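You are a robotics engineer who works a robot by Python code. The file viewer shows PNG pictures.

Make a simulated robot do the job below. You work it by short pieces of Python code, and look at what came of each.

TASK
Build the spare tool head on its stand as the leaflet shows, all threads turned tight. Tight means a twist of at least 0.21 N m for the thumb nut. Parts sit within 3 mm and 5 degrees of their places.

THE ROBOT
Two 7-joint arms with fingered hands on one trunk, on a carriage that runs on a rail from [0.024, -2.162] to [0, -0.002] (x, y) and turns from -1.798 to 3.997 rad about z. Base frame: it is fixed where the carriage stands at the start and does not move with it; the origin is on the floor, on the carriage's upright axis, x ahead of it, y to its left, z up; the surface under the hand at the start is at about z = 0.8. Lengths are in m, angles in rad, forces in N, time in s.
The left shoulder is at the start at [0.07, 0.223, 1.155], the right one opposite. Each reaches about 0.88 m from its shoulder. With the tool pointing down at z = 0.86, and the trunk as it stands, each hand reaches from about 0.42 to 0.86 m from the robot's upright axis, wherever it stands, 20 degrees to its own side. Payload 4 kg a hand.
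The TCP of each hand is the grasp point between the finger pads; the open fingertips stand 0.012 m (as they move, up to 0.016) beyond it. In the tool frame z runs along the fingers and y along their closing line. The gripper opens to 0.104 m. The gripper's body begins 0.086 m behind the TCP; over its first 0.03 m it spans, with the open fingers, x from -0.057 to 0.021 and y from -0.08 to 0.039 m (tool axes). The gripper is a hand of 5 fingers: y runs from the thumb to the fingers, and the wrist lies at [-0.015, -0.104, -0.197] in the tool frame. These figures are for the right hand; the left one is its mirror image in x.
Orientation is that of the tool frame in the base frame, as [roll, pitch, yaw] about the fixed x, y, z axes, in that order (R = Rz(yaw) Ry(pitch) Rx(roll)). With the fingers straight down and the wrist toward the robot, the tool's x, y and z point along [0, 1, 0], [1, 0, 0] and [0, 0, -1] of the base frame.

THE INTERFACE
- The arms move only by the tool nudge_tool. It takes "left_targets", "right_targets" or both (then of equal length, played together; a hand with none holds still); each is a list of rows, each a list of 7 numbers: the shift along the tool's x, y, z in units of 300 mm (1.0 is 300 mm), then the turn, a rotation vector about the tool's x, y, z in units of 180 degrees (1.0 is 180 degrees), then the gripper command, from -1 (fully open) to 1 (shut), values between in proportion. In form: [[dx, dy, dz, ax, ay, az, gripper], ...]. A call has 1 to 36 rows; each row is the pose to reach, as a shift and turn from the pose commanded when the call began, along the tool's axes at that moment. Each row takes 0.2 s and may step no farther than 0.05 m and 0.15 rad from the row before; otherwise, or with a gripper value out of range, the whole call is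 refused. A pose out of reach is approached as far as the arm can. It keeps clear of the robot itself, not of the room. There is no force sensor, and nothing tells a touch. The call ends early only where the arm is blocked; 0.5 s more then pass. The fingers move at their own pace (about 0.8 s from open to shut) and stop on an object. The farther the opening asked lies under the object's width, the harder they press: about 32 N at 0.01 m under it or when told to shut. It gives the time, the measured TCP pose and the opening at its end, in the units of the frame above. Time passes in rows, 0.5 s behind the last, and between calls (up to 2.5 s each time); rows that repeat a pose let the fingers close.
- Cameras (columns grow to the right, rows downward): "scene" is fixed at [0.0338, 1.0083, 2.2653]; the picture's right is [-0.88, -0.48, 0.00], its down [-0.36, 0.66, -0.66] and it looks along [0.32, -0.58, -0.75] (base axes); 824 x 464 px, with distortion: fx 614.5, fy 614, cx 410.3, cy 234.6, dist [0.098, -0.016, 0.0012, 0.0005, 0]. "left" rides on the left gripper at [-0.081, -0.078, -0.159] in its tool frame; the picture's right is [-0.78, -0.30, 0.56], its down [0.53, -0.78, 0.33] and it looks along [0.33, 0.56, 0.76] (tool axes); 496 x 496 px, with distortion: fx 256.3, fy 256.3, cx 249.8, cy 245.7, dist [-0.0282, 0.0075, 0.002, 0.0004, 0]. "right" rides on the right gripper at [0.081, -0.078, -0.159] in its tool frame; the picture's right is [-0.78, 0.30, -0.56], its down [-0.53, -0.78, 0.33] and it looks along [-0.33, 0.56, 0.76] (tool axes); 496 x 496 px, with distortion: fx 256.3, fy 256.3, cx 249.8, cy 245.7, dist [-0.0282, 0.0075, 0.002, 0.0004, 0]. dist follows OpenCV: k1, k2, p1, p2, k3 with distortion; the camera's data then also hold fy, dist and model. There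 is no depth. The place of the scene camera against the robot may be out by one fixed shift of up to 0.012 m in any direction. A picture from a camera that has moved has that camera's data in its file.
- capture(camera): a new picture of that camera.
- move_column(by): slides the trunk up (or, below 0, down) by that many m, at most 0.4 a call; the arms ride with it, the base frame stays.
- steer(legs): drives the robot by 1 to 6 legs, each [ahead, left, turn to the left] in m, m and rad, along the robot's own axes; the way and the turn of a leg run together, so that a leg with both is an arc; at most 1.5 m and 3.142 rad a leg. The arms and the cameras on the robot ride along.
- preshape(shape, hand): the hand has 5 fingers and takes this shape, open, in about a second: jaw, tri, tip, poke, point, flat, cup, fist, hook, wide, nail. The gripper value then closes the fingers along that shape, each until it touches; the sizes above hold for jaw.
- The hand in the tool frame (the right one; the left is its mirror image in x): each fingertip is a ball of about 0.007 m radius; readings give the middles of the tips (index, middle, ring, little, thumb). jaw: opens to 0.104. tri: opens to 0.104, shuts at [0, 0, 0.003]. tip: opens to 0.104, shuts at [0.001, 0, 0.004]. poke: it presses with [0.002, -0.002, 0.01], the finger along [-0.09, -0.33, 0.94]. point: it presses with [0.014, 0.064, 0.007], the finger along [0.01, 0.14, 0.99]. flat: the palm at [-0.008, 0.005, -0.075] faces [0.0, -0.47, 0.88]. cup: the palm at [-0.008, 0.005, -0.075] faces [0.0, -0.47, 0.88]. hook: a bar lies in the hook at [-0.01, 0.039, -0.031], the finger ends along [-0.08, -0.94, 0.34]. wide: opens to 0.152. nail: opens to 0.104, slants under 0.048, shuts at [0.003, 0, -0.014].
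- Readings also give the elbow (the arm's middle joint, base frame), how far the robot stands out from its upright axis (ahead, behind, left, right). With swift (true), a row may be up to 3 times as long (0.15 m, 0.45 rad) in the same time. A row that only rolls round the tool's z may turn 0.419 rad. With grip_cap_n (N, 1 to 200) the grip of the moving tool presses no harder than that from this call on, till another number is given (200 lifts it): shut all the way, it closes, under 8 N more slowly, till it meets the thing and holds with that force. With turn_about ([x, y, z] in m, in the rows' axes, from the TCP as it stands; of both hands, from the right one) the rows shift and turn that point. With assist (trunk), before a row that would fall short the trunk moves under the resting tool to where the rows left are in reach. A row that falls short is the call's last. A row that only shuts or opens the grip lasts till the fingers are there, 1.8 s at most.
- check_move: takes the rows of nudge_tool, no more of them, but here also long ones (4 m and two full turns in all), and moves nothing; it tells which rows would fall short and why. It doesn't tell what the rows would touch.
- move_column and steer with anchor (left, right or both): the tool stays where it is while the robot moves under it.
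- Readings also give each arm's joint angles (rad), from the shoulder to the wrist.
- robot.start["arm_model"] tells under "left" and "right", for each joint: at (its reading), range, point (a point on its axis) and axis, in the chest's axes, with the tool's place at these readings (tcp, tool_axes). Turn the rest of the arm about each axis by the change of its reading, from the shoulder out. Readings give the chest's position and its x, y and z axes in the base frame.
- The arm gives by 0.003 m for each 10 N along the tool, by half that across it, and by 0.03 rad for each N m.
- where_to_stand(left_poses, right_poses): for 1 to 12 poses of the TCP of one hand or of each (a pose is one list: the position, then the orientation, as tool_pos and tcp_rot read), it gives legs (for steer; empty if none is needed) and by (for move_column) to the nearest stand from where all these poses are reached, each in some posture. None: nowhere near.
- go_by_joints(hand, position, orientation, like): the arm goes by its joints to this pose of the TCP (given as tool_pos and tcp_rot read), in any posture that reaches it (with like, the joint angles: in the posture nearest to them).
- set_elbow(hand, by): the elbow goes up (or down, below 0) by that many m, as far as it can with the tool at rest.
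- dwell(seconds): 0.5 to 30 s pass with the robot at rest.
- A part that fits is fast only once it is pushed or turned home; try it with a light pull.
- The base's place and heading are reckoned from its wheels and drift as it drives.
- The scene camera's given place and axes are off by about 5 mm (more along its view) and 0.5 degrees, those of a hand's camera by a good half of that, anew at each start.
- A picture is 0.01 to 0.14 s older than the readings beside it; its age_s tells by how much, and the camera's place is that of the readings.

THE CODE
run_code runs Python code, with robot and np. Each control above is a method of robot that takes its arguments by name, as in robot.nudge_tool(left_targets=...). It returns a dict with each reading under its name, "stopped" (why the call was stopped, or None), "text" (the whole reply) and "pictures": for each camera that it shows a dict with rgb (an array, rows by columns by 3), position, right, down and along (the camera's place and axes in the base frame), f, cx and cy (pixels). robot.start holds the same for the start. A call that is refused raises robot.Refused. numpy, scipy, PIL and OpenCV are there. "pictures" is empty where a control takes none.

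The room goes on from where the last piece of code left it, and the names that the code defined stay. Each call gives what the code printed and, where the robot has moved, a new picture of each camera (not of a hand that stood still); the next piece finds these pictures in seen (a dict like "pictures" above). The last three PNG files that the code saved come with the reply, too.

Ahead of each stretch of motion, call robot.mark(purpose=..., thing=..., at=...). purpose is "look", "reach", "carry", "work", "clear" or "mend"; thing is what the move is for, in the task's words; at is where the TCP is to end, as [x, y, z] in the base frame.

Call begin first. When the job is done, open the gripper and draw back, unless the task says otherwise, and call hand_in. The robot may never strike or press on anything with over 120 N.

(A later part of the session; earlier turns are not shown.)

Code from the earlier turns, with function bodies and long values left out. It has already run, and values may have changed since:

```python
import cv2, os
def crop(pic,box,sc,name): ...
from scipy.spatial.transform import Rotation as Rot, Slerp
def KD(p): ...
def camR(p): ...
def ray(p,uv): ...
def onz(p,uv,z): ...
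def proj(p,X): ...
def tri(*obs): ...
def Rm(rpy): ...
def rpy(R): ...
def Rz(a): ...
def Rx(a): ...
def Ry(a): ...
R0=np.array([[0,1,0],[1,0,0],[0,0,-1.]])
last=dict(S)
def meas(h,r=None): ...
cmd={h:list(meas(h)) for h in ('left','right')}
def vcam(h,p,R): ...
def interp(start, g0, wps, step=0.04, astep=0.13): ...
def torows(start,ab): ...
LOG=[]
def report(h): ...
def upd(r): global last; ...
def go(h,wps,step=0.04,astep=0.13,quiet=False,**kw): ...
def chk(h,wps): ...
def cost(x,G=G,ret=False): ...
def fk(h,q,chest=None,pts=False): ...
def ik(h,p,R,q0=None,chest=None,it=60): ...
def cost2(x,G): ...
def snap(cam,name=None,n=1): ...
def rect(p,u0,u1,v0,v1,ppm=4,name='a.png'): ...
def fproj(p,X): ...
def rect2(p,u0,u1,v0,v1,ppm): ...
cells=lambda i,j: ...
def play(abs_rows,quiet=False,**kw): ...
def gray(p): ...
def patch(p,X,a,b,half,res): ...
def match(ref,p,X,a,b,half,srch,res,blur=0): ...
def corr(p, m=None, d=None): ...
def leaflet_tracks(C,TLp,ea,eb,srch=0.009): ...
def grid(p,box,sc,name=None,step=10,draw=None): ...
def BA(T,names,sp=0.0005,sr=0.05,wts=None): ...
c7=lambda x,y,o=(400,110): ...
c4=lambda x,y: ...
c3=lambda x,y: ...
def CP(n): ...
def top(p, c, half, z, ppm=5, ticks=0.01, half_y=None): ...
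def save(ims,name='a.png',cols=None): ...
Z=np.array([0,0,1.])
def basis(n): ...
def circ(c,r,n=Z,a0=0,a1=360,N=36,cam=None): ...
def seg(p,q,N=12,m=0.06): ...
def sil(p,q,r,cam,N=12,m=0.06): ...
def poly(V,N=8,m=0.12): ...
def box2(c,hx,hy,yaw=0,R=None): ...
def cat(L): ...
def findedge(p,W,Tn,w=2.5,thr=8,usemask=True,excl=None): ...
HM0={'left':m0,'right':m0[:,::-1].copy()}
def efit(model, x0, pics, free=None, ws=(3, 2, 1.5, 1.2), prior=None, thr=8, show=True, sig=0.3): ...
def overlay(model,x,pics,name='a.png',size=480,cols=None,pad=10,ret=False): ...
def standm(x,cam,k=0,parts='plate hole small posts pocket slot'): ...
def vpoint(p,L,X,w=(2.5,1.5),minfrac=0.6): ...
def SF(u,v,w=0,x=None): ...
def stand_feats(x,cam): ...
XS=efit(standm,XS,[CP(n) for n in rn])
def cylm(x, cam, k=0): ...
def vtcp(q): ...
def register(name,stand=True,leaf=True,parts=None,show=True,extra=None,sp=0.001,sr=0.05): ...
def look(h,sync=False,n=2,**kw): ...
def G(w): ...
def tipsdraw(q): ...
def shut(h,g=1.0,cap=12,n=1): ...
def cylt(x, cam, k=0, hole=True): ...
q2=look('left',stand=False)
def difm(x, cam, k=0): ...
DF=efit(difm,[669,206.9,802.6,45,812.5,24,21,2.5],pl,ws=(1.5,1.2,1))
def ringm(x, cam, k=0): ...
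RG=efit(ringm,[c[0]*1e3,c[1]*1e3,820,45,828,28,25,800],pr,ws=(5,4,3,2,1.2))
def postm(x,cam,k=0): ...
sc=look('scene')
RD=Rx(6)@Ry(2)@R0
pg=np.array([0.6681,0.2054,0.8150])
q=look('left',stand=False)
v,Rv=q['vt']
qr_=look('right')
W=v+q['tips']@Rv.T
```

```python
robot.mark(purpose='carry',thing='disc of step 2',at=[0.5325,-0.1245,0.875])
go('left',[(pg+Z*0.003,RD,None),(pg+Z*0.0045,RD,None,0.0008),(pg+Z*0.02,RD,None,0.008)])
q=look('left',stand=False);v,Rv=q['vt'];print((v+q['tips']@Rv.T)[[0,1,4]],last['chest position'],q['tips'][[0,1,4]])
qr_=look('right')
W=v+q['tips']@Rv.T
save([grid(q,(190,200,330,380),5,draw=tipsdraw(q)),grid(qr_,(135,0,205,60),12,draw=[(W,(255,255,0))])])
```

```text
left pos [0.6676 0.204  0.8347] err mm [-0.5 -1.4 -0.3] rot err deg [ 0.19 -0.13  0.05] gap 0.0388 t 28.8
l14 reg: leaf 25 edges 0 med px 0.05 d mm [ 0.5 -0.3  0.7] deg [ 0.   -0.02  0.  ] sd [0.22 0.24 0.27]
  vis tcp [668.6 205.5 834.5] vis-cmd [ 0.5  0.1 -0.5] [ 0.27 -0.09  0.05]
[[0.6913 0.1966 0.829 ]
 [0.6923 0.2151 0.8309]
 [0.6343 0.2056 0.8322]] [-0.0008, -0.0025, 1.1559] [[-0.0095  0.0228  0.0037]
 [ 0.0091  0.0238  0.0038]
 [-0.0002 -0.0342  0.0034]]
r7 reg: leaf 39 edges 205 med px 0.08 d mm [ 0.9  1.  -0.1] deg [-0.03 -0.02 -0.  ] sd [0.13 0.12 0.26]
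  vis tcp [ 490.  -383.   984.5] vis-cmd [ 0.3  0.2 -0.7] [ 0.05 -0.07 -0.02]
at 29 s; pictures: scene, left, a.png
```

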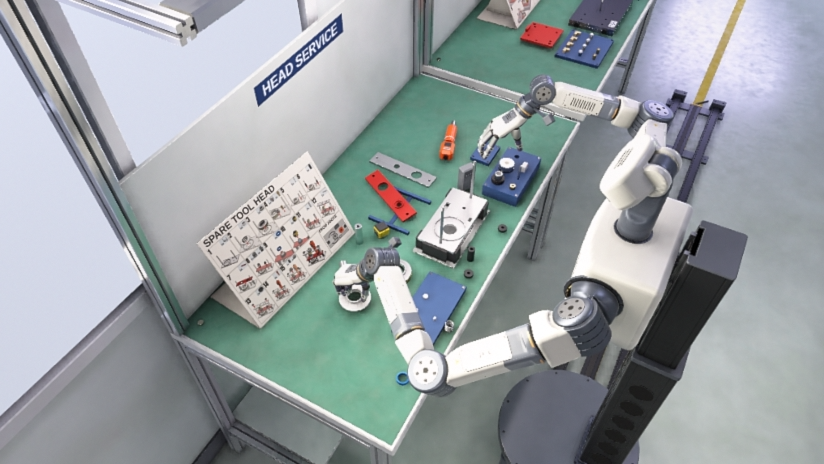

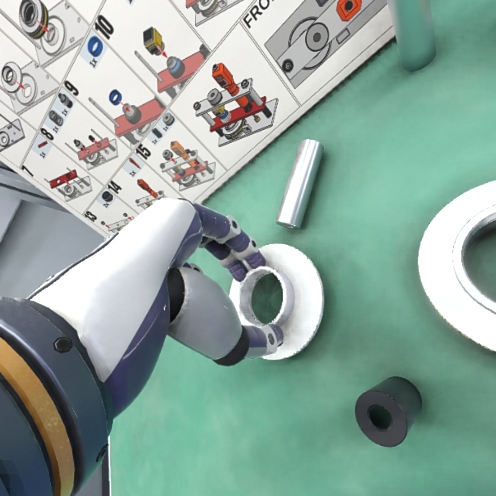

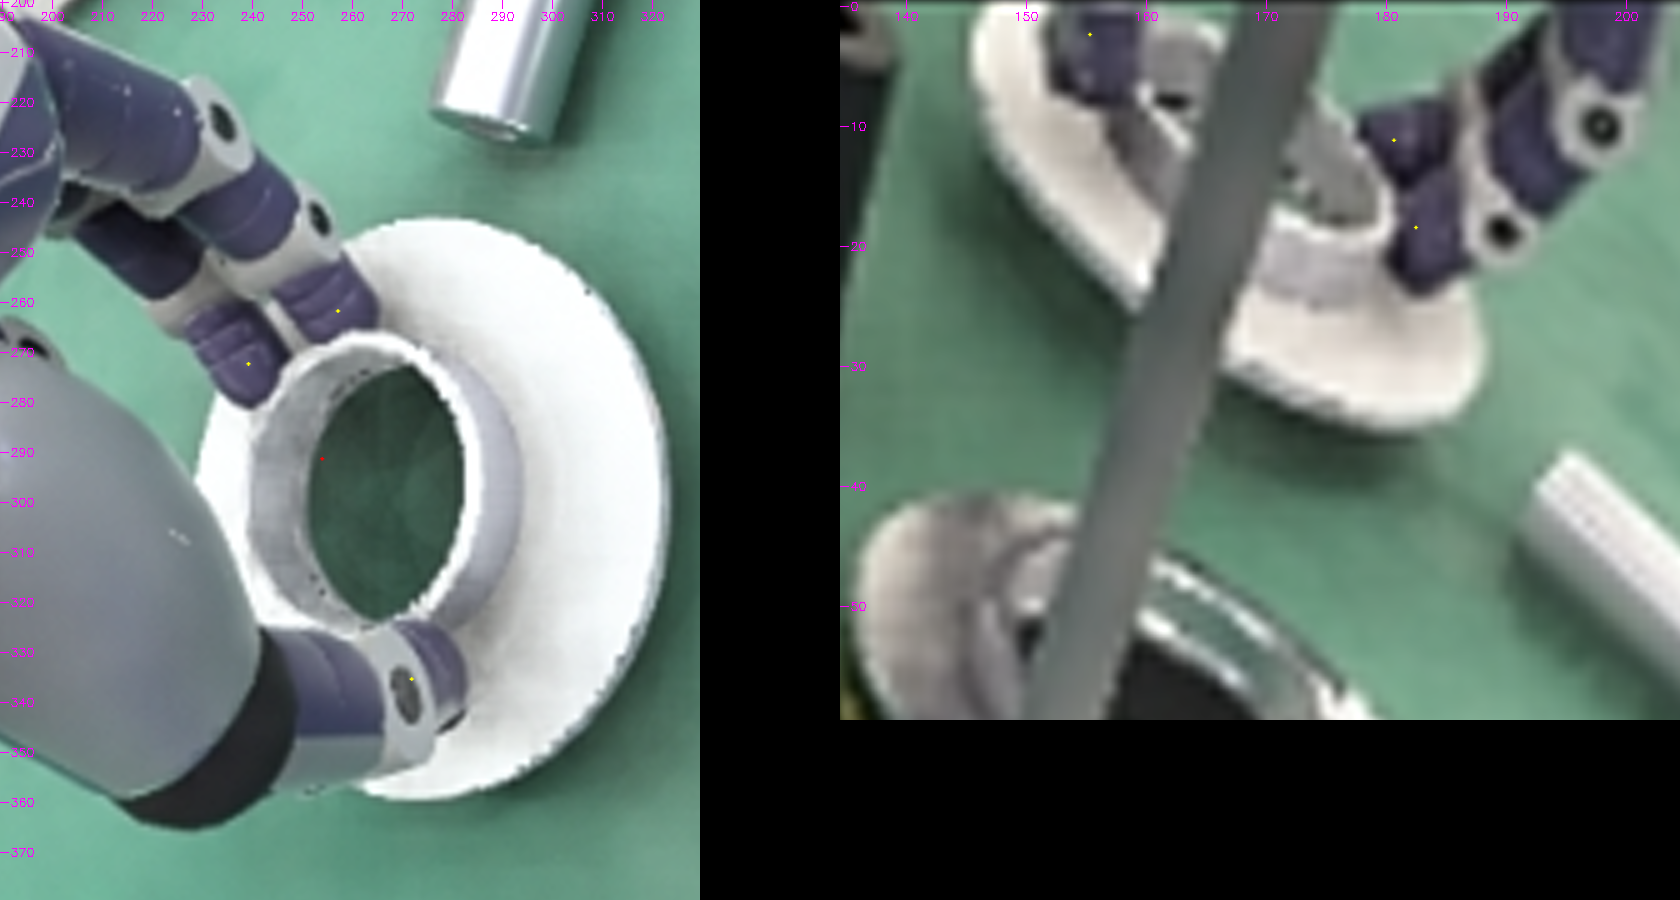

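```python
def posed(shape):
    # shape(cam_local)->curves in the part's frame (m); x = pos mm + rotvec deg (applied on the left of Rbase)
    def mk(Rb=np.eye(3)):
        def m(x,cam,k=0):
            R=Rot.from_rotvec(np.radians(x[3:6])).as_matrix()@Rb;c=x[:3]/1e3
            return [(c+W@R.T,Tn@R.T) for W,Tn in shape(R.T@(np.array(cam)-c))]
        return m
    return mk
def difshape(cam):
    x=DF.copy();x[:2]=0;x[4]-=x[2];x[2]=0;return difm(x,cam)
def fingermask(q,rad=0.009):
    # mask out the thumb and fingers of the holding hand in its own picture
    m=HM0[q['hand']].copy();v,Rv=q['vt'];sx=1 if q['hand']=='left' else -1
    for i,base in((0,(-0.008,0.035,-0.04)),(1,(0.01,0.035,-0.04)),(4,(0,-0.045,-0.04))):
        for t in np.linspace(0,1,8):
            b=np.array(base)*[sx,1,1]
            if i==4: b[1]=min(b[1],q['tips'][4][1]-0.012)
            X=v+Rv@(q['tips'][i]*(1-t)+b*t);uv=fproj(q,X[None])[0];d=(X-q['position'])@q['along']
            cv2.circle(m,(int(uv[0]),int(uv[1])),int((rad+(0.003 if i==4 else 0))*256/d),1,-1)
    q['mask']=m;return q
mD=posed(difshape)()
x=efit(mD,[665.5,205.5,818,0,0,0],[fingermask(q),qr_],free=[0,1,2,3,4],ws=(3,2,1.5,1))
overlay(mD,x,[q,qr_],size=600)
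def inhand(x,vt,Rb=np.eye(3)):
    v,Rv=vt;R=Rot.from_rotvec(np.radians(x[3:6])).as_matrix()@Rb
    return Rv.T@(x[:3]/1e3-v),Rv.T@R
def tcpfor(ih,c,R):
    Rt=R@ih[1].T;return np.array(c)-Rt@ih[0],Rt
def partat(ih,vt,Rb=np.eye(3)):
    v,Rv=vt;return np.r_[(v+Rv@ih[0])*1e3,np.degrees(Rot.from_matrix(Rv@ih[1]@Rb.T).as_rotvec())]
IH=inhand(x,q['vt']);print(IH)
pt,Rt=tcpfor(IH,SF(0,0,2.5),np.eye(3));print(pt,np.degrees(Rot.from_matrix(Rt@R0.T).as_rotvec()))
chk('left',[((0.65,0.17,0.95),Rt),((0.57,0.0,1.06),Rt),(pt+[0,-0.015,0.18],Rt),(pt+[0,-0.012,0.05],Rt),(pt,Rt)])
```

```text
fit [665.01 205.78 817.56  -1.04   1.06   0.  ] 
 sd [0.07 0.08 0.12 0.17 0.18 0.  ] n [85, 87] med px 0.19
(array([-0.0016, -0.0031,  0.017 ]), array([[-0.0032,  0.9919,  0.1272],
       [ 0.9999,  0.0051, -0.0144],
       [-0.015 ,  0.1271, -0.9918]]))
[ 0.5358 -0.125   0.8748] [7.3037 0.8442 0.2401]
every row is in reach
left fingertips at the last pose, as now bent (base frame): [[0.558, -0.134, 0.868], [0.558, -0.116, 0.87], [0.529, -0.108, 0.937], [0.528, -0.098, 0.944], [0.501, -0.125, 0.87]]
at 29 s; pictures: scene, a.png
```

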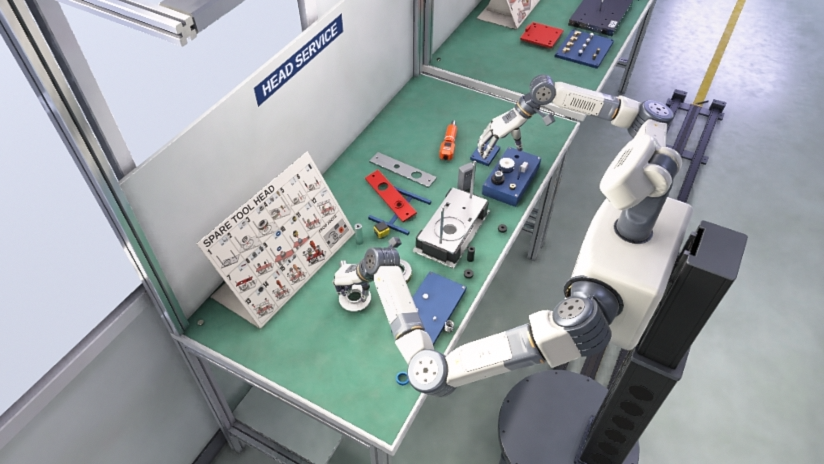

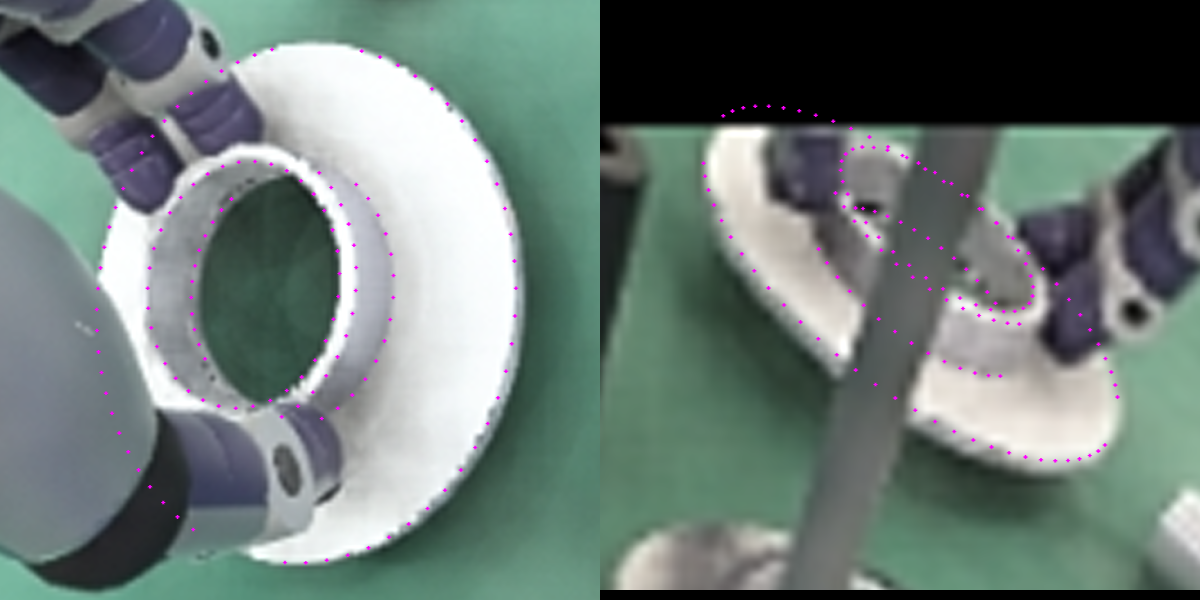

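```python
DF[7]=2.6
go('left',[((0.66,0.19,0.90),Rt,None),((0.62,0.10,1.02),Rt,None),((0.575,0.0,1.06),Rt,None),((0.545,-0.10,1.06),Rt,None),(pt+[0,-0.018,0.165],Rt,None),(pt+[0,-0.012,0.06],Rt,None),(pt+[0,-0.004,0.022],Rt,None,0.02)],step=0.045)
q=fingermask(look('left',leaf=False,parts='plate small posts pocket'));qr_=look('right',parts='plate small posts pocket')
x=efit(mD,partat(IH,q['vt']),[q,qr_],free=[0,1,2,3,4],ws=(3,2,1.5,1))
print(inhand(x,q['vt'])[0],IH[0])
save([grid(k,(0,0,496,496),2,step=0,draw=[cat(mD(x,k['position']))[0],(cat(standm(XS,k['position']))[0],(0,255,255))]) for k in(q,qr_)])
```

```text
left pos [ 0.535  -0.1296  0.8941] err mm [-0.8 -0.6 -2.7] rot err deg [ 0.03 -0.11 -0.13] gap 0.0392 t 33.1
l15 reg: leaf 0 edges 104 med px 0.18 d mm [ 0.1 -0.7 -0.6] deg [-0.03  0.02  0.01] sd [0.14 0.12 0.13]
  vis tcp [ 535.7 -128.   893.9] vis-cmd [-0.1  1.  -2.9] [-0.1  -0.19 -0.01]
r8 reg: leaf 38 edges 139 med px 0.06 d mm [ 0.8  1.  -0.1] deg [-0.05  0.02  0.01] sd [0.15 0.13 0.32]
  vis tcp [ 489.7 -383.2  984.3] vis-cmd [ 0.1  0.1 -0.9] [ 0.02 -0.03 -0.02]
fit [ 532.   -127.94  877.53    0.41   -0.01   -0.01] 
 sd [0.08 0.11 0.15 0.17 0.19 0.  ] n [86, 113] med px 0.21
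[-0.002  -0.0036  0.0163] [-0.0016 -0.0031  0.017 ]
at 33 s; pictures: scene, left, a.png
```

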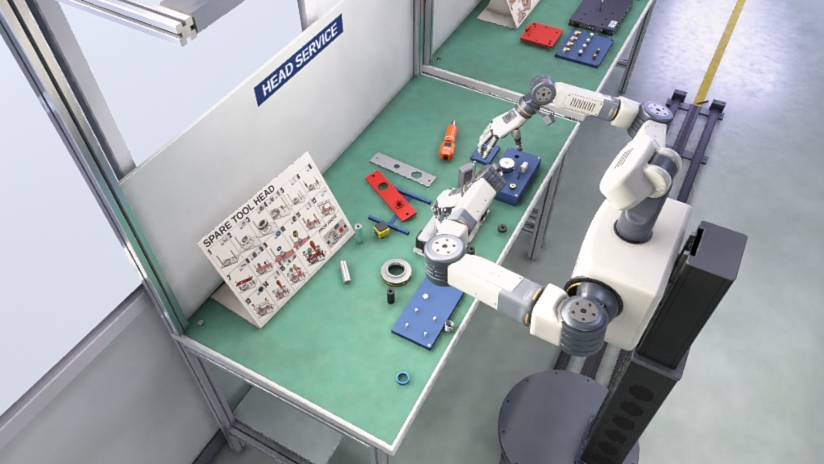

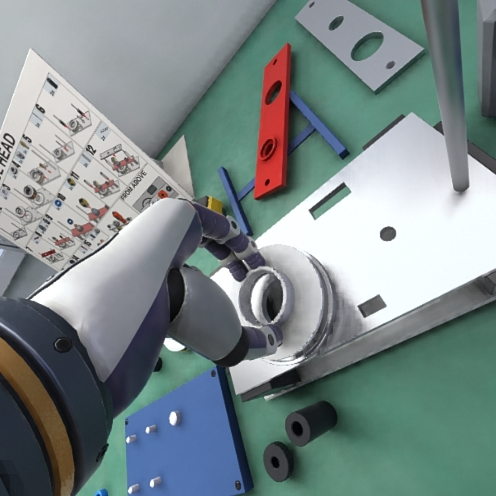

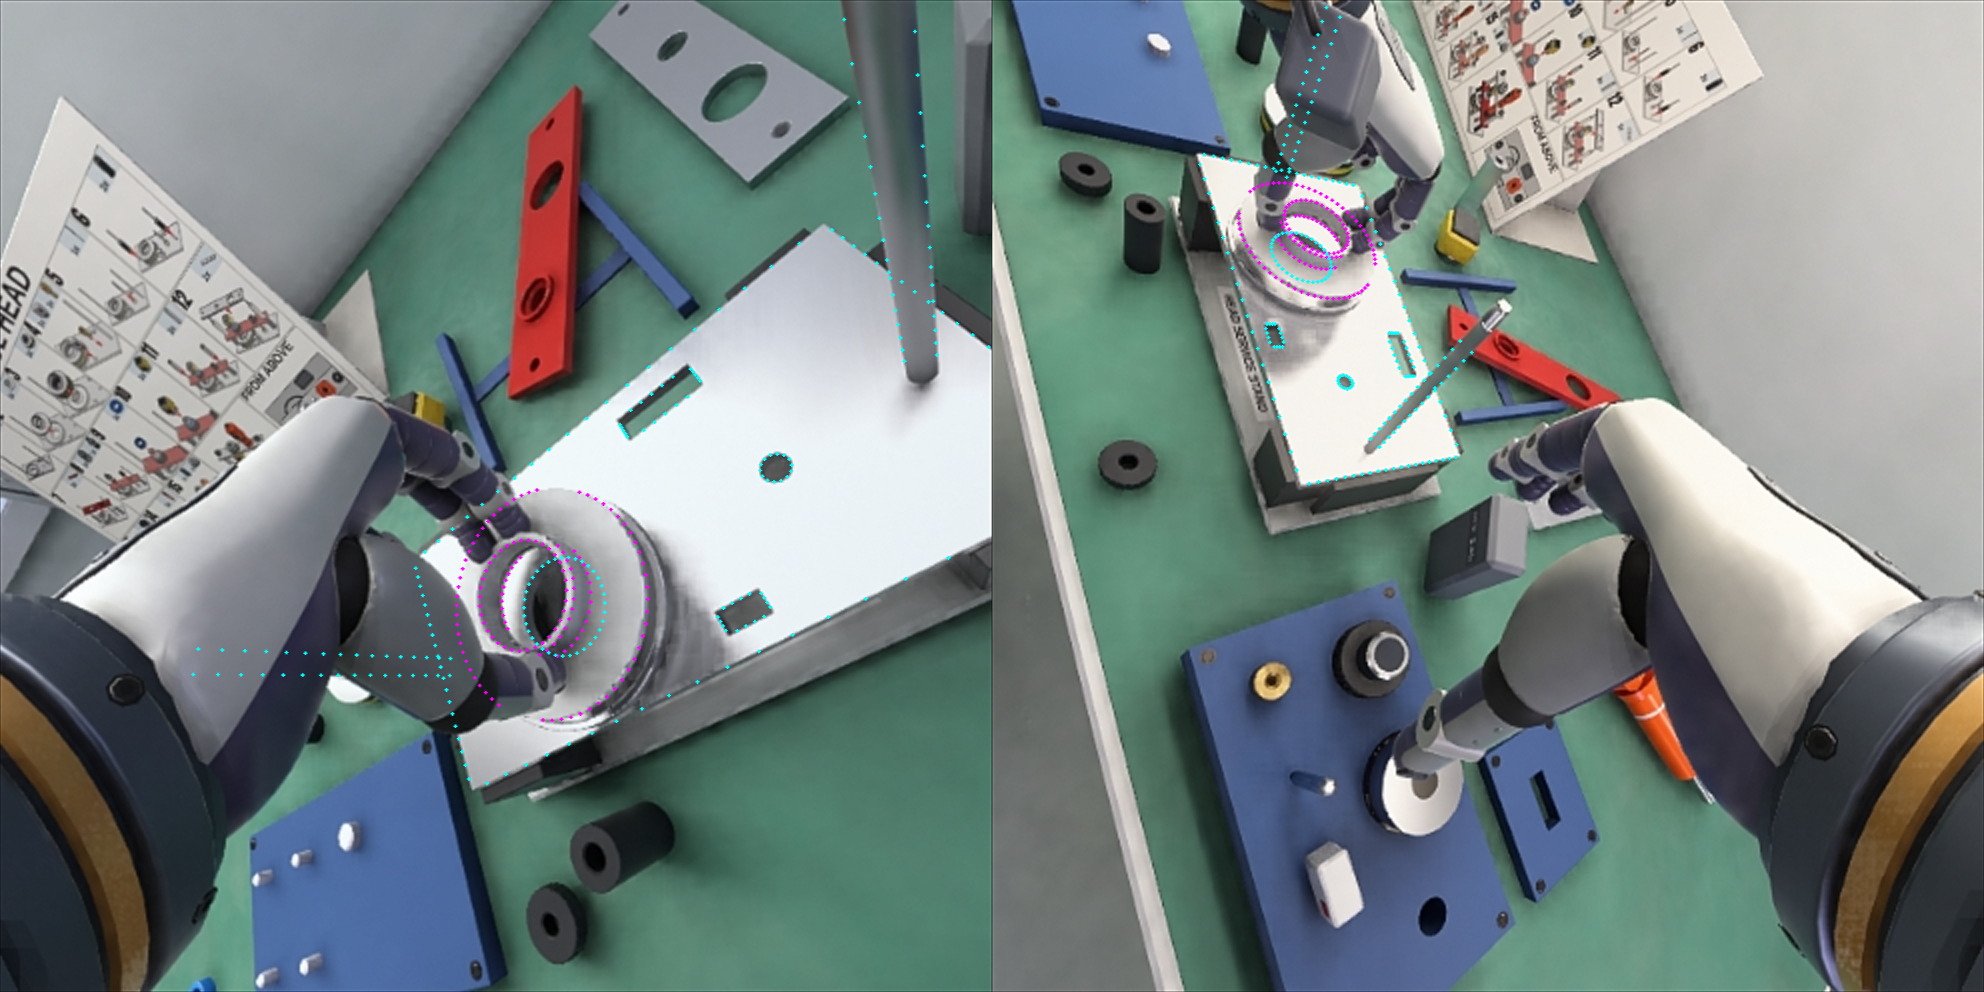

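```python
def corrpose(h,x,c,Rdes=np.eye(3),Rb=np.eye(3),rot=True):
    # new command that brings the part from its measured pose x to centre c and orientation Rdes
    Rn=Rot.from_rotvec(np.radians(x[3:6])).as_matrix()@Rb
    dR=Rdes@Rn.T if rot else np.eye(3);p,R=cmd[h]
    return np.array(c)+dR@(p-x[:3]/1e3),dR@R
p1,R1=corrpose('left',x,SF(0,0,9.5))
go('left',[(p1,R1,None,0.008)])
q=fingermask(look('left',leaf=False,parts='plate small posts pocket slot'));qr_=look('right',parts='plate small posts pocket')
IH=(np.array([-0.002,-0.0036,0.0163]),IH[1])
x=efit(mD,partat(IH,q['vt']),[q,qr_],free=[0,1,2,3,4],ws=(2,1.5,1))
print(inhand(x,q['vt'])[0],IH[0],SF(0,0))
overlay(mD,x,[q,qr_],size=800,pad=20)
```

```text
left pos [ 0.5351 -0.1256  0.8819] err mm [-1.2 -0.2 -2.2] rot err deg [ 0.44 -0.12 -0.03] gap 0.0393 t 34.0
l16 reg: leaf 0 edges 118 med px 0.16 d mm [-0.1  0.1  1.3] deg [-0.05 -0.01  0.04] sd [0.13 0.11 0.12]
  vis tcp [ 536.5 -123.8  881.9] vis-cmd [ 0.1  1.6 -2.2] [ 0.37 -0.17  0.06]
r9 reg: leaf 39 edges 134 med px 0.07 d mm [0.8 1.  0.1] deg [-0.04 -0.01  0.  ] sd [0.14 0.12 0.31]
  vis tcp [ 489.9 -383.1  984.4] vis-cmd [ 0.2  0.1 -0.8] [ 0.04 -0.05 -0.  ]
fit [ 533.7  -122.61  864.7     2.44    0.55    0.07] 
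 sd [0.09 0.12 0.16 0.19 0.2  0.  ] n [83, 115] med px 0.26
[-0.001  -0.0025  0.0172] [-0.002  -0.0036  0.0163] [ 0.5325 -0.1245  0.8553]
at 34 s; pictures: scene, left, a.png
```

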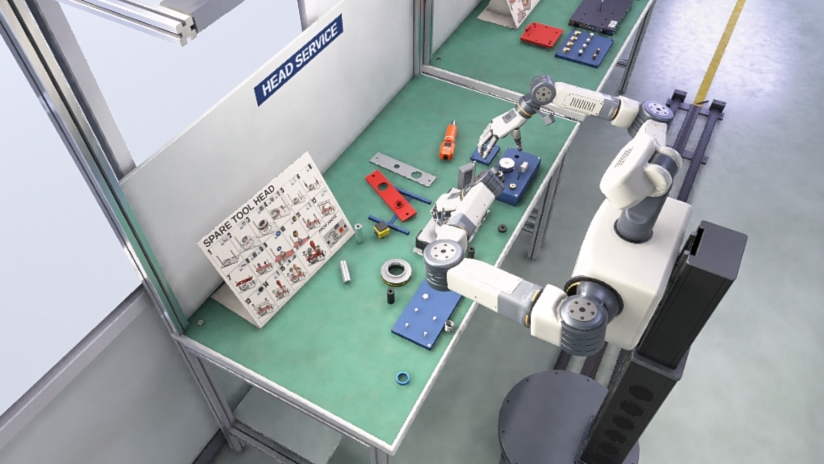

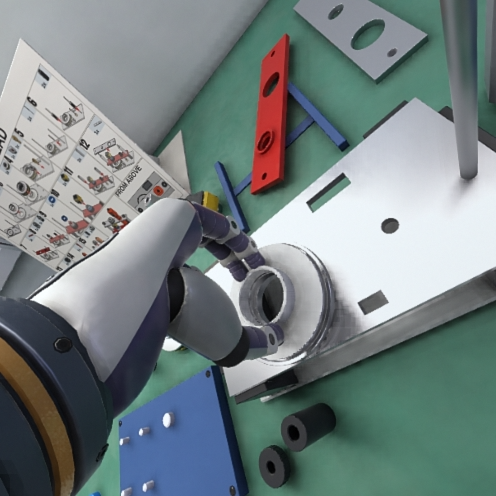

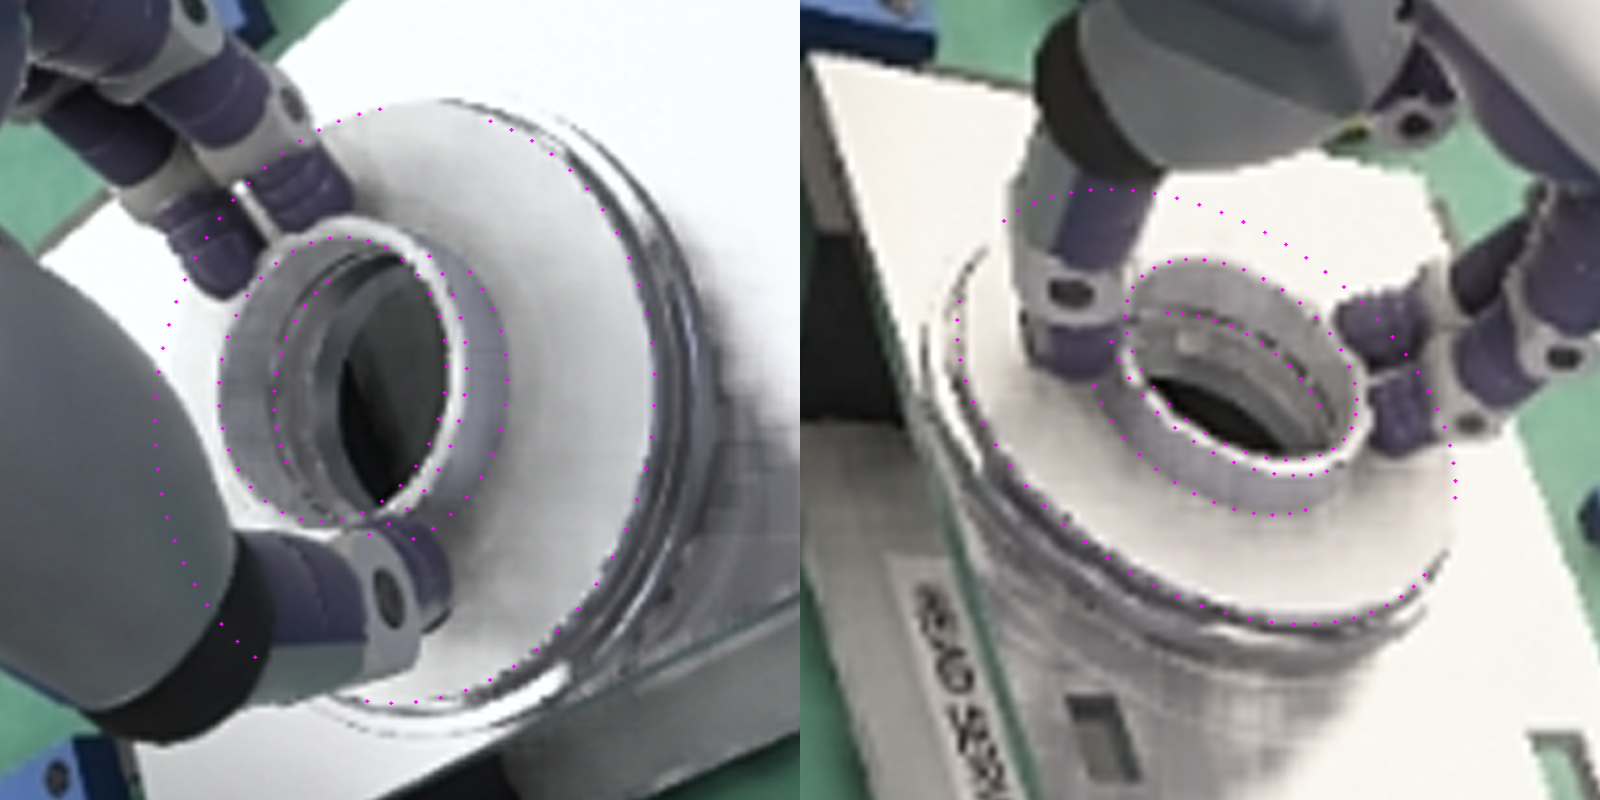

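```python
def difshape2(cam):
    t=Z*0.0113
    return [circ(0*Z,0.0450,a0=-80,a1=80,N=30,cam=cam),circ(t,0.0208,N=36),circ(t,0.024,a0=-60,a1=60,N=14,cam=cam),circ(0*Z,0.024,a0=-50,a1=50,N=12,cam=cam)]
mD2=posed(difshape2)()
x=efit(mD2,partat(IH,q['vt']),[q,qr_],free=[0,1,2,3,4],ws=(1.5,1.2,1));print(inhand(x,q['vt'])[0])
qa,qb=fingermask({**CP('l15'),'vt':vtcp(CP('l15'))}),CP('r8')
xa=efit(mD2,partat(IH,qa['vt']),[qa,qb],free=[0,1,2,3,4],ws=(1.5,1.2,1));print(inhand(xa,qa['vt'])[0])
def seatm(x,cam,k=0):
    c=np.r_[x[:2],XS[2]]/1e3;t=c+Z*x[2]/1e3
    return [circ(t,x[3]/1e3,a0=130,a1=230,cam=cam),circ(c,x[3]/1e3,a0=130,a1=230,cam=cam),circ(t,x[4]/1e3,a0=-50,a1=50,cam=cam),circ(c,x[4]/1e3,a0=-50,a1=50,cam=cam)]
ps=[CP(n) for n in('r2','r4','r5','r1')]
xs=efit(seatm,[532.5,-124.5,3.5,46,48.5],ps,ws=(1.2,1,0.8))
save(overlay(mD2,x,[q,qr_],size=600,pad=20,ret=True)+overlay(seatm,xs,ps[:1],size=600,ret=True))
```

```text
fit [ 532.92 -123.85  866.12    2.08   -0.45    0.07] 
 sd [0.09 0.1  0.16 0.24 0.29 0.  ] n [69, 91] med px 0.19
[-0.002  -0.0033  0.0157]
fit [ 532.19 -127.65  877.69    1.06   -0.44   -0.01] 
 sd [0.1  0.12 0.17 0.26 0.3  0.  ] n [71, 88] med px 0.2
[-0.0017 -0.0034  0.0162]
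fit [ 532.72 -124.34    5.24   46.17   48.72] 
 sd [0.13 0.18 0.06 0.19 0.19] n [142, 139, 140, 143] med px 0.12
at 34 s; pictures: a.png
```

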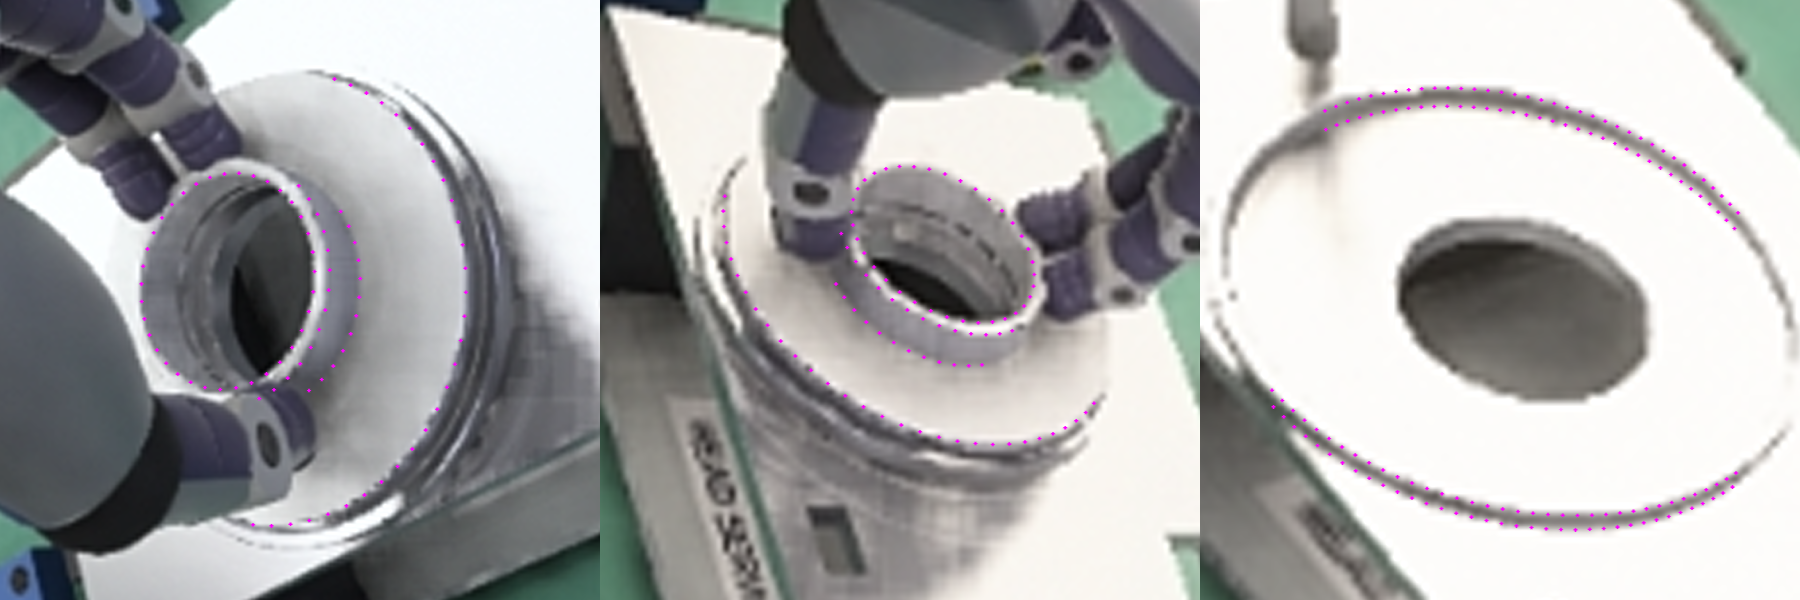

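```python
xx=x.copy();xx[3:5]=[1.3,-0.2];xx[5]=0
p1,R1=corrpose('left',xx,SF(0,0,9));p2,R2=corrpose('left',xx,SF(0,0,2.3))
go('left',[(p1,R1,None),(p2,R2,None,0.0025)])
q=fingermask(look('left',leaf=False,parts='plate small posts pocket slot'));qr_=look('right',parts='plate small posts pocket')
x=efit(mD2,partat(IH,q['vt']),[q,qr_],free=[0,1,2,3,4],ws=(1.5,1.2,1));print(inhand(x,q['vt'])[0])
overlay(mD2,x,[q,qr_],size=800,pad=25)
```

```text
left pos [ 0.5352 -0.1259  0.8752] err mm [-0.8 -0.3 -0.3] rot err deg [ 0.2  -0.1   0.06] gap 0.0395 t 35.3
l17 reg: leaf 0 edges 120 med px 0.17 d mm [-1.  -0.5 -0.3] deg [-0.02 -0.    0.01] sd [0.12 0.12 0.12]
  vis tcp [ 535.6 -124.6  875.7] vis-cmd [-0.4  1.   0.1] [ 0.1  -0.14  0.07]
r10 reg: leaf 39 edges 131 med px 0.08 d mm [ 1.   0.9 -0. ] deg [-0.03 -0.    0.  ] sd [0.14 0.13 0.32]
  vis tcp [ 489.6 -383.   984.7] vis-cmd [-0.1  0.2 -0.5] [ 0.03 -0.07 -0.02]
fit [ 531.55 -124.13  860.46    2.55    0.58    0.08] 
 sd [0.13 0.12 0.18 0.31 0.38 0.  ] n [66, 85] med px 0.27
[-0.001  -0.0038  0.0152]
at 35 s; pictures: scene, left, a.png
```

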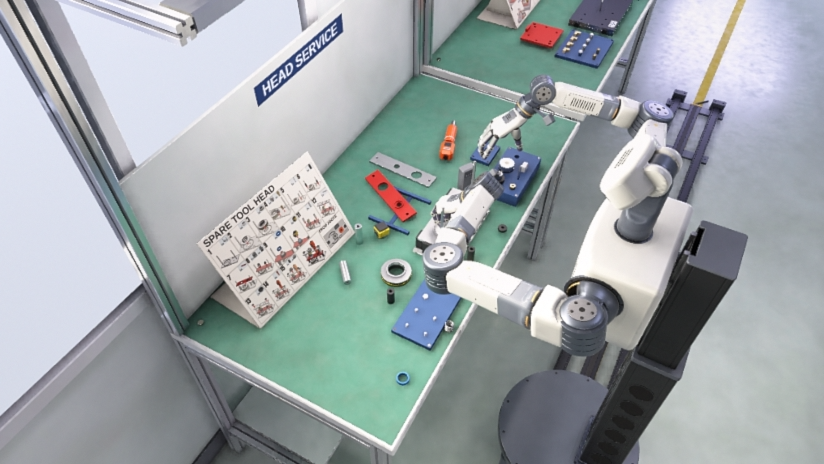

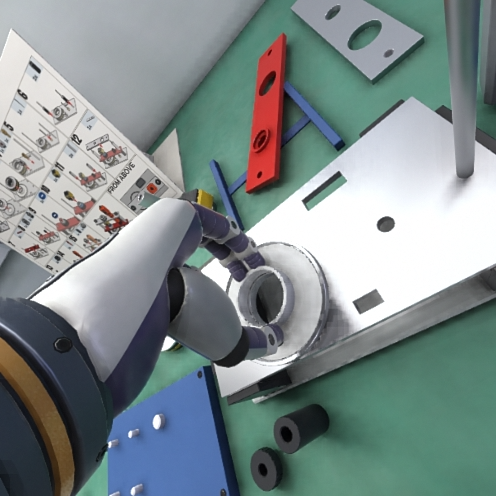

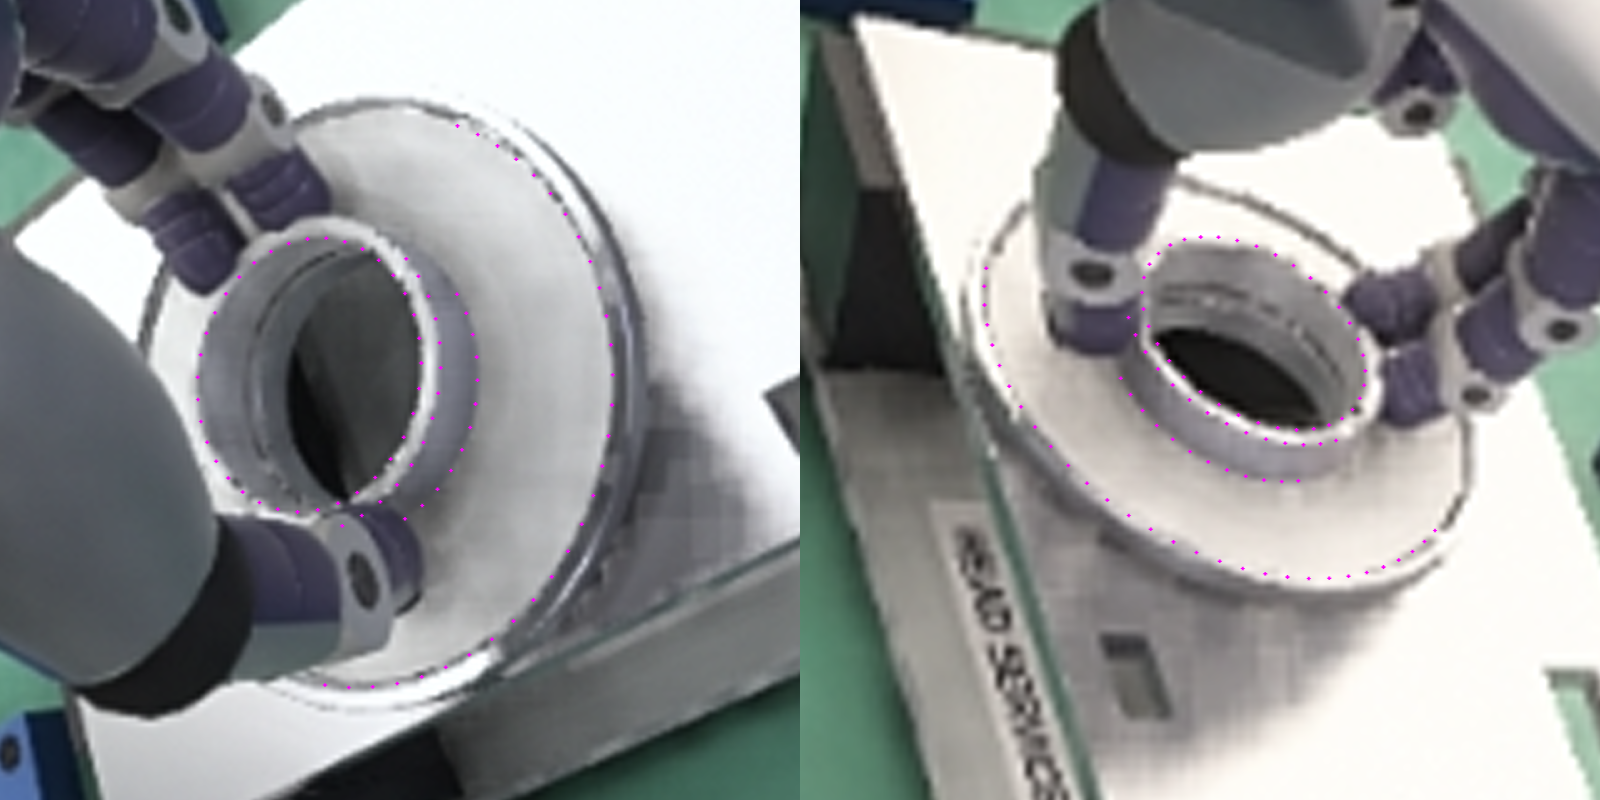

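```python
robot.mark(purpose='clear',thing='disc of step 2',at=[0.535,-0.14,1.04])
p,R=cmd['left']
go('left',[(p+Z*0.001,R,G(0.062))],quiet=True)
RD=Rx(7)@R0
robot.mark(purpose='reach',thing='ring light of step 3',at=[0.61,0.066,0.88])
go('left',[(p+[0,-0.004,0.025],R,None),(p+[0,-0.018,0.09],R,None),((0.55,-0.135,1.04),RD,None),((0.585,-0.03,1.045),RD,G(0.09)),((0.607,0.05,0.98),RD,-1),((0.609,0.066,0.865),RD,-1)],step=0.045)
q=look('left',stand=False);qr_=look('right',parts='plate small posts pocket')
x=efit(mD2,[532.5,-124.4,858.5,0,0,0],[qr_],free=[0,1,2],ws=(1.5,1.2,1))
xr=efit(ringm,RG,[q],free=[0,1])
save(overlay(mD2,x,[qr_],size=700,pad=25,ret=True)+[grid(q,(180,180,400,400),3.2,draw=tipsdraw(q)+[cat(ringm(xr,q['position']))[0]])]);print(q['tips'])
```

```text
left pos [0.6103 0.065  0.8644] err mm [ 1.3 -1.  -0.6] rot err deg [ 0.16 -0.26 -0.19] gap 0.0984 t 39.5
l18 reg: leaf 45 edges 0 med px 0.04 d mm [ 0.6 -0.7 -0.7] deg [-0.01  0.01 -0.01] sd [0.29 0.25 0.32]
  vis tcp [610.5  66.7 863.6] vis-cmd [ 1.5  0.7 -1.4] [ 0.1  -0.2  -0.08]
r11 reg: leaf 39 edges 170 med px 0.08 d mm [0.4 1.  0.4] deg [-0.06  0.02 -0.03] sd [0.13 0.13 0.27]
  vis tcp [ 489.2 -383.6  985. ] vis-cmd [-0.5 -0.4 -0.2] [ 0.03 -0.06 -0.06]
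fit [ 533.07 -123.1   857.78    0.      0.      0.  ] 
 sd [0.39 0.66 0.74 0.   0.   0.  ] n [74] med px 0.08
fit [610.01  66.98 817.45  45.03 826.34  28.9   24.97 800.  ] 
 sd [0.05 0.05 0.   0.   0.   0.   0.   0.  ] n [116] med px 0.23
[[-0.0091  0.0587  0.0026]
 [ 0.009   0.0584  0.0034]
 [ 0.0253 -0.0072 -0.0557]
 [ 0.0364 -0.009  -0.0625]
 [ 0.0001 -0.059   0.0024]]
at 40 s; pictures: scene, left, a.png
```

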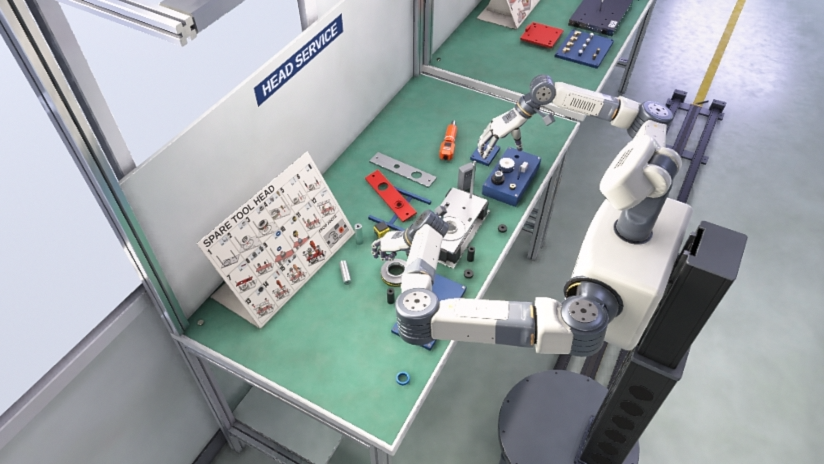

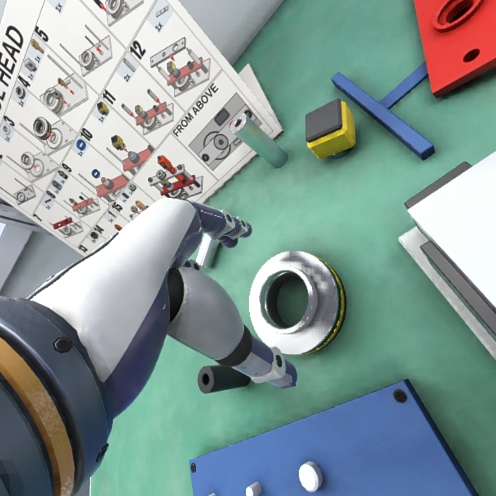

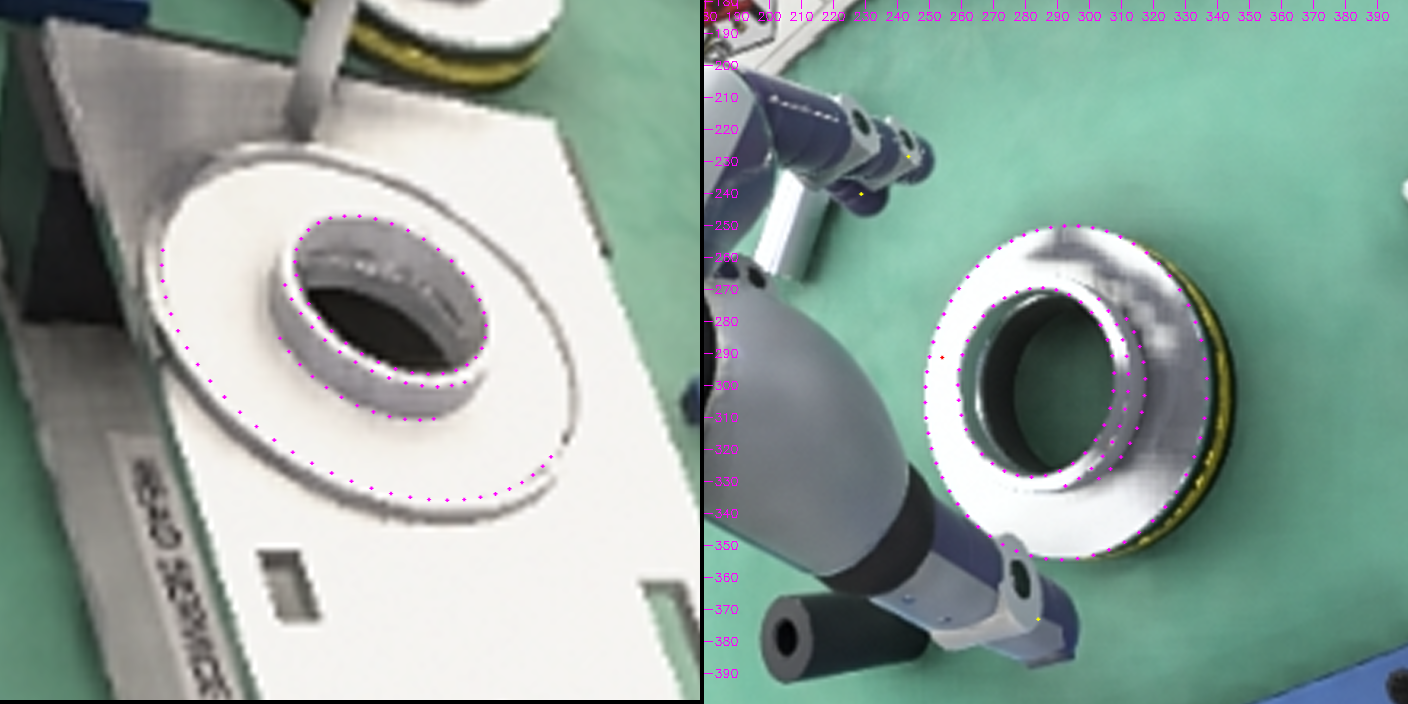

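```python
def off(h,q): return q['vt'][0]-cmd[h][0]
pg=np.array([0.6100,0.0665,0.8172])-off('left',q)
robot.mark(purpose='reach',thing='ring light of step 3',at=pg.tolist())
go('left',[(pg+Z*0.02,RD,None),(pg,RD,None,0.01)])
q=look('left',stand=False)
shut('left',1.0,15)
robot.mark(purpose='carry',thing='ring light of step 3',at=[0.5325,-0.1245,0.877])
go('left',[(pg+Z*0.006,RD,None),(pg+Z*0.03,RD,None,0.012)])
q=fingermask(look('left',stand=False));qr_=look('right',parts='plate small posts pocket')
def ringshape(cam):
    # origin: centre of the body's top face
    f=lambda z:Z*z/1e3
    return [circ(f(0),0.045,N=60),circ(f(8.9),0.025,N=36),circ(f(8.9),0.0289,a0=-60,a1=60,N=14,cam=cam),circ(f(0),0.0289,a0=-50,a1=50,N=12,cam=cam)]
mR=posed(ringshape)()
x=efit(mR,[610,67,847,0,0,0],[q,qr_],free=[0,1,2,3,4],ws=(3,2,1.5,1))
IH=inhand(x,q['vt']);print(IH[0])
overlay(mR,x,[q,qr_],size=800,pad=25)
```

```text
left pos [0.6087 0.0662 0.8172] err mm [ 0.2  0.4 -1.4] rot err deg [ 0.05 -0.15 -0.18] gap 0.0984 t 40.7
l19 reg: leaf 37 edges 0 med px 0.04 d mm [-0.4 -0.8  0.7] deg [ 0.02 -0.01 -0.01] sd [0.31 0.25 0.3 ]
  vis tcp [608.9  67.5 818. ] vis-cmd [ 0.4  1.6 -0.6] [ 0.06 -0.18 -0.07]
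left pos [0.6084 0.066  0.817 ] err mm [-0.1  0.2 -1.6] rot err deg [ 0.05 -0.15 -0.18] gap 0.0846 t 41.8
[[-0.0089, 0.0496, 0.0033], [0.009, 0.0495, 0.0045], [0.0004, -0.0515, 0.0029]]
left pos [0.608  0.0678 0.8464] err mm [-0.5  2.  -2.2] rot err deg [ 0.05 -0.26 -0.19] gap 0.0836 t 42.9
l20 reg: leaf 45 edges 0 med px 0.05 d mm [ 0.5 -1.   0.5] deg [ 0.06 -0.01 -0.06] sd [0.28 0.26 0.31]
  vis tcp [608.4  67.3 848.2] vis-cmd [-0.1  1.4 -0.4] [ 0.03 -0.22  0.  ]
r12 reg: leaf 39 edges 168 med px 0.09 d mm [0.2 0.9 0.7] deg [-0.06  0.01 -0.02] sd [0.13 0.13 0.28]
  vis tcp [ 489.2 -383.3  985. ] vis-cmd [-0.5  0.  -0.2] [ 0.01 -0.03 -0.04]
fit [609.44  67.3  847.86   0.14  -0.65   0.  ] 
 sd [0.1  0.1  0.13 0.15 0.17 0.  ] n [72, 101] med px 0.24
[-0.      0.0011  0.0003]
at 43 s; pictures: scene, left, a.png
```

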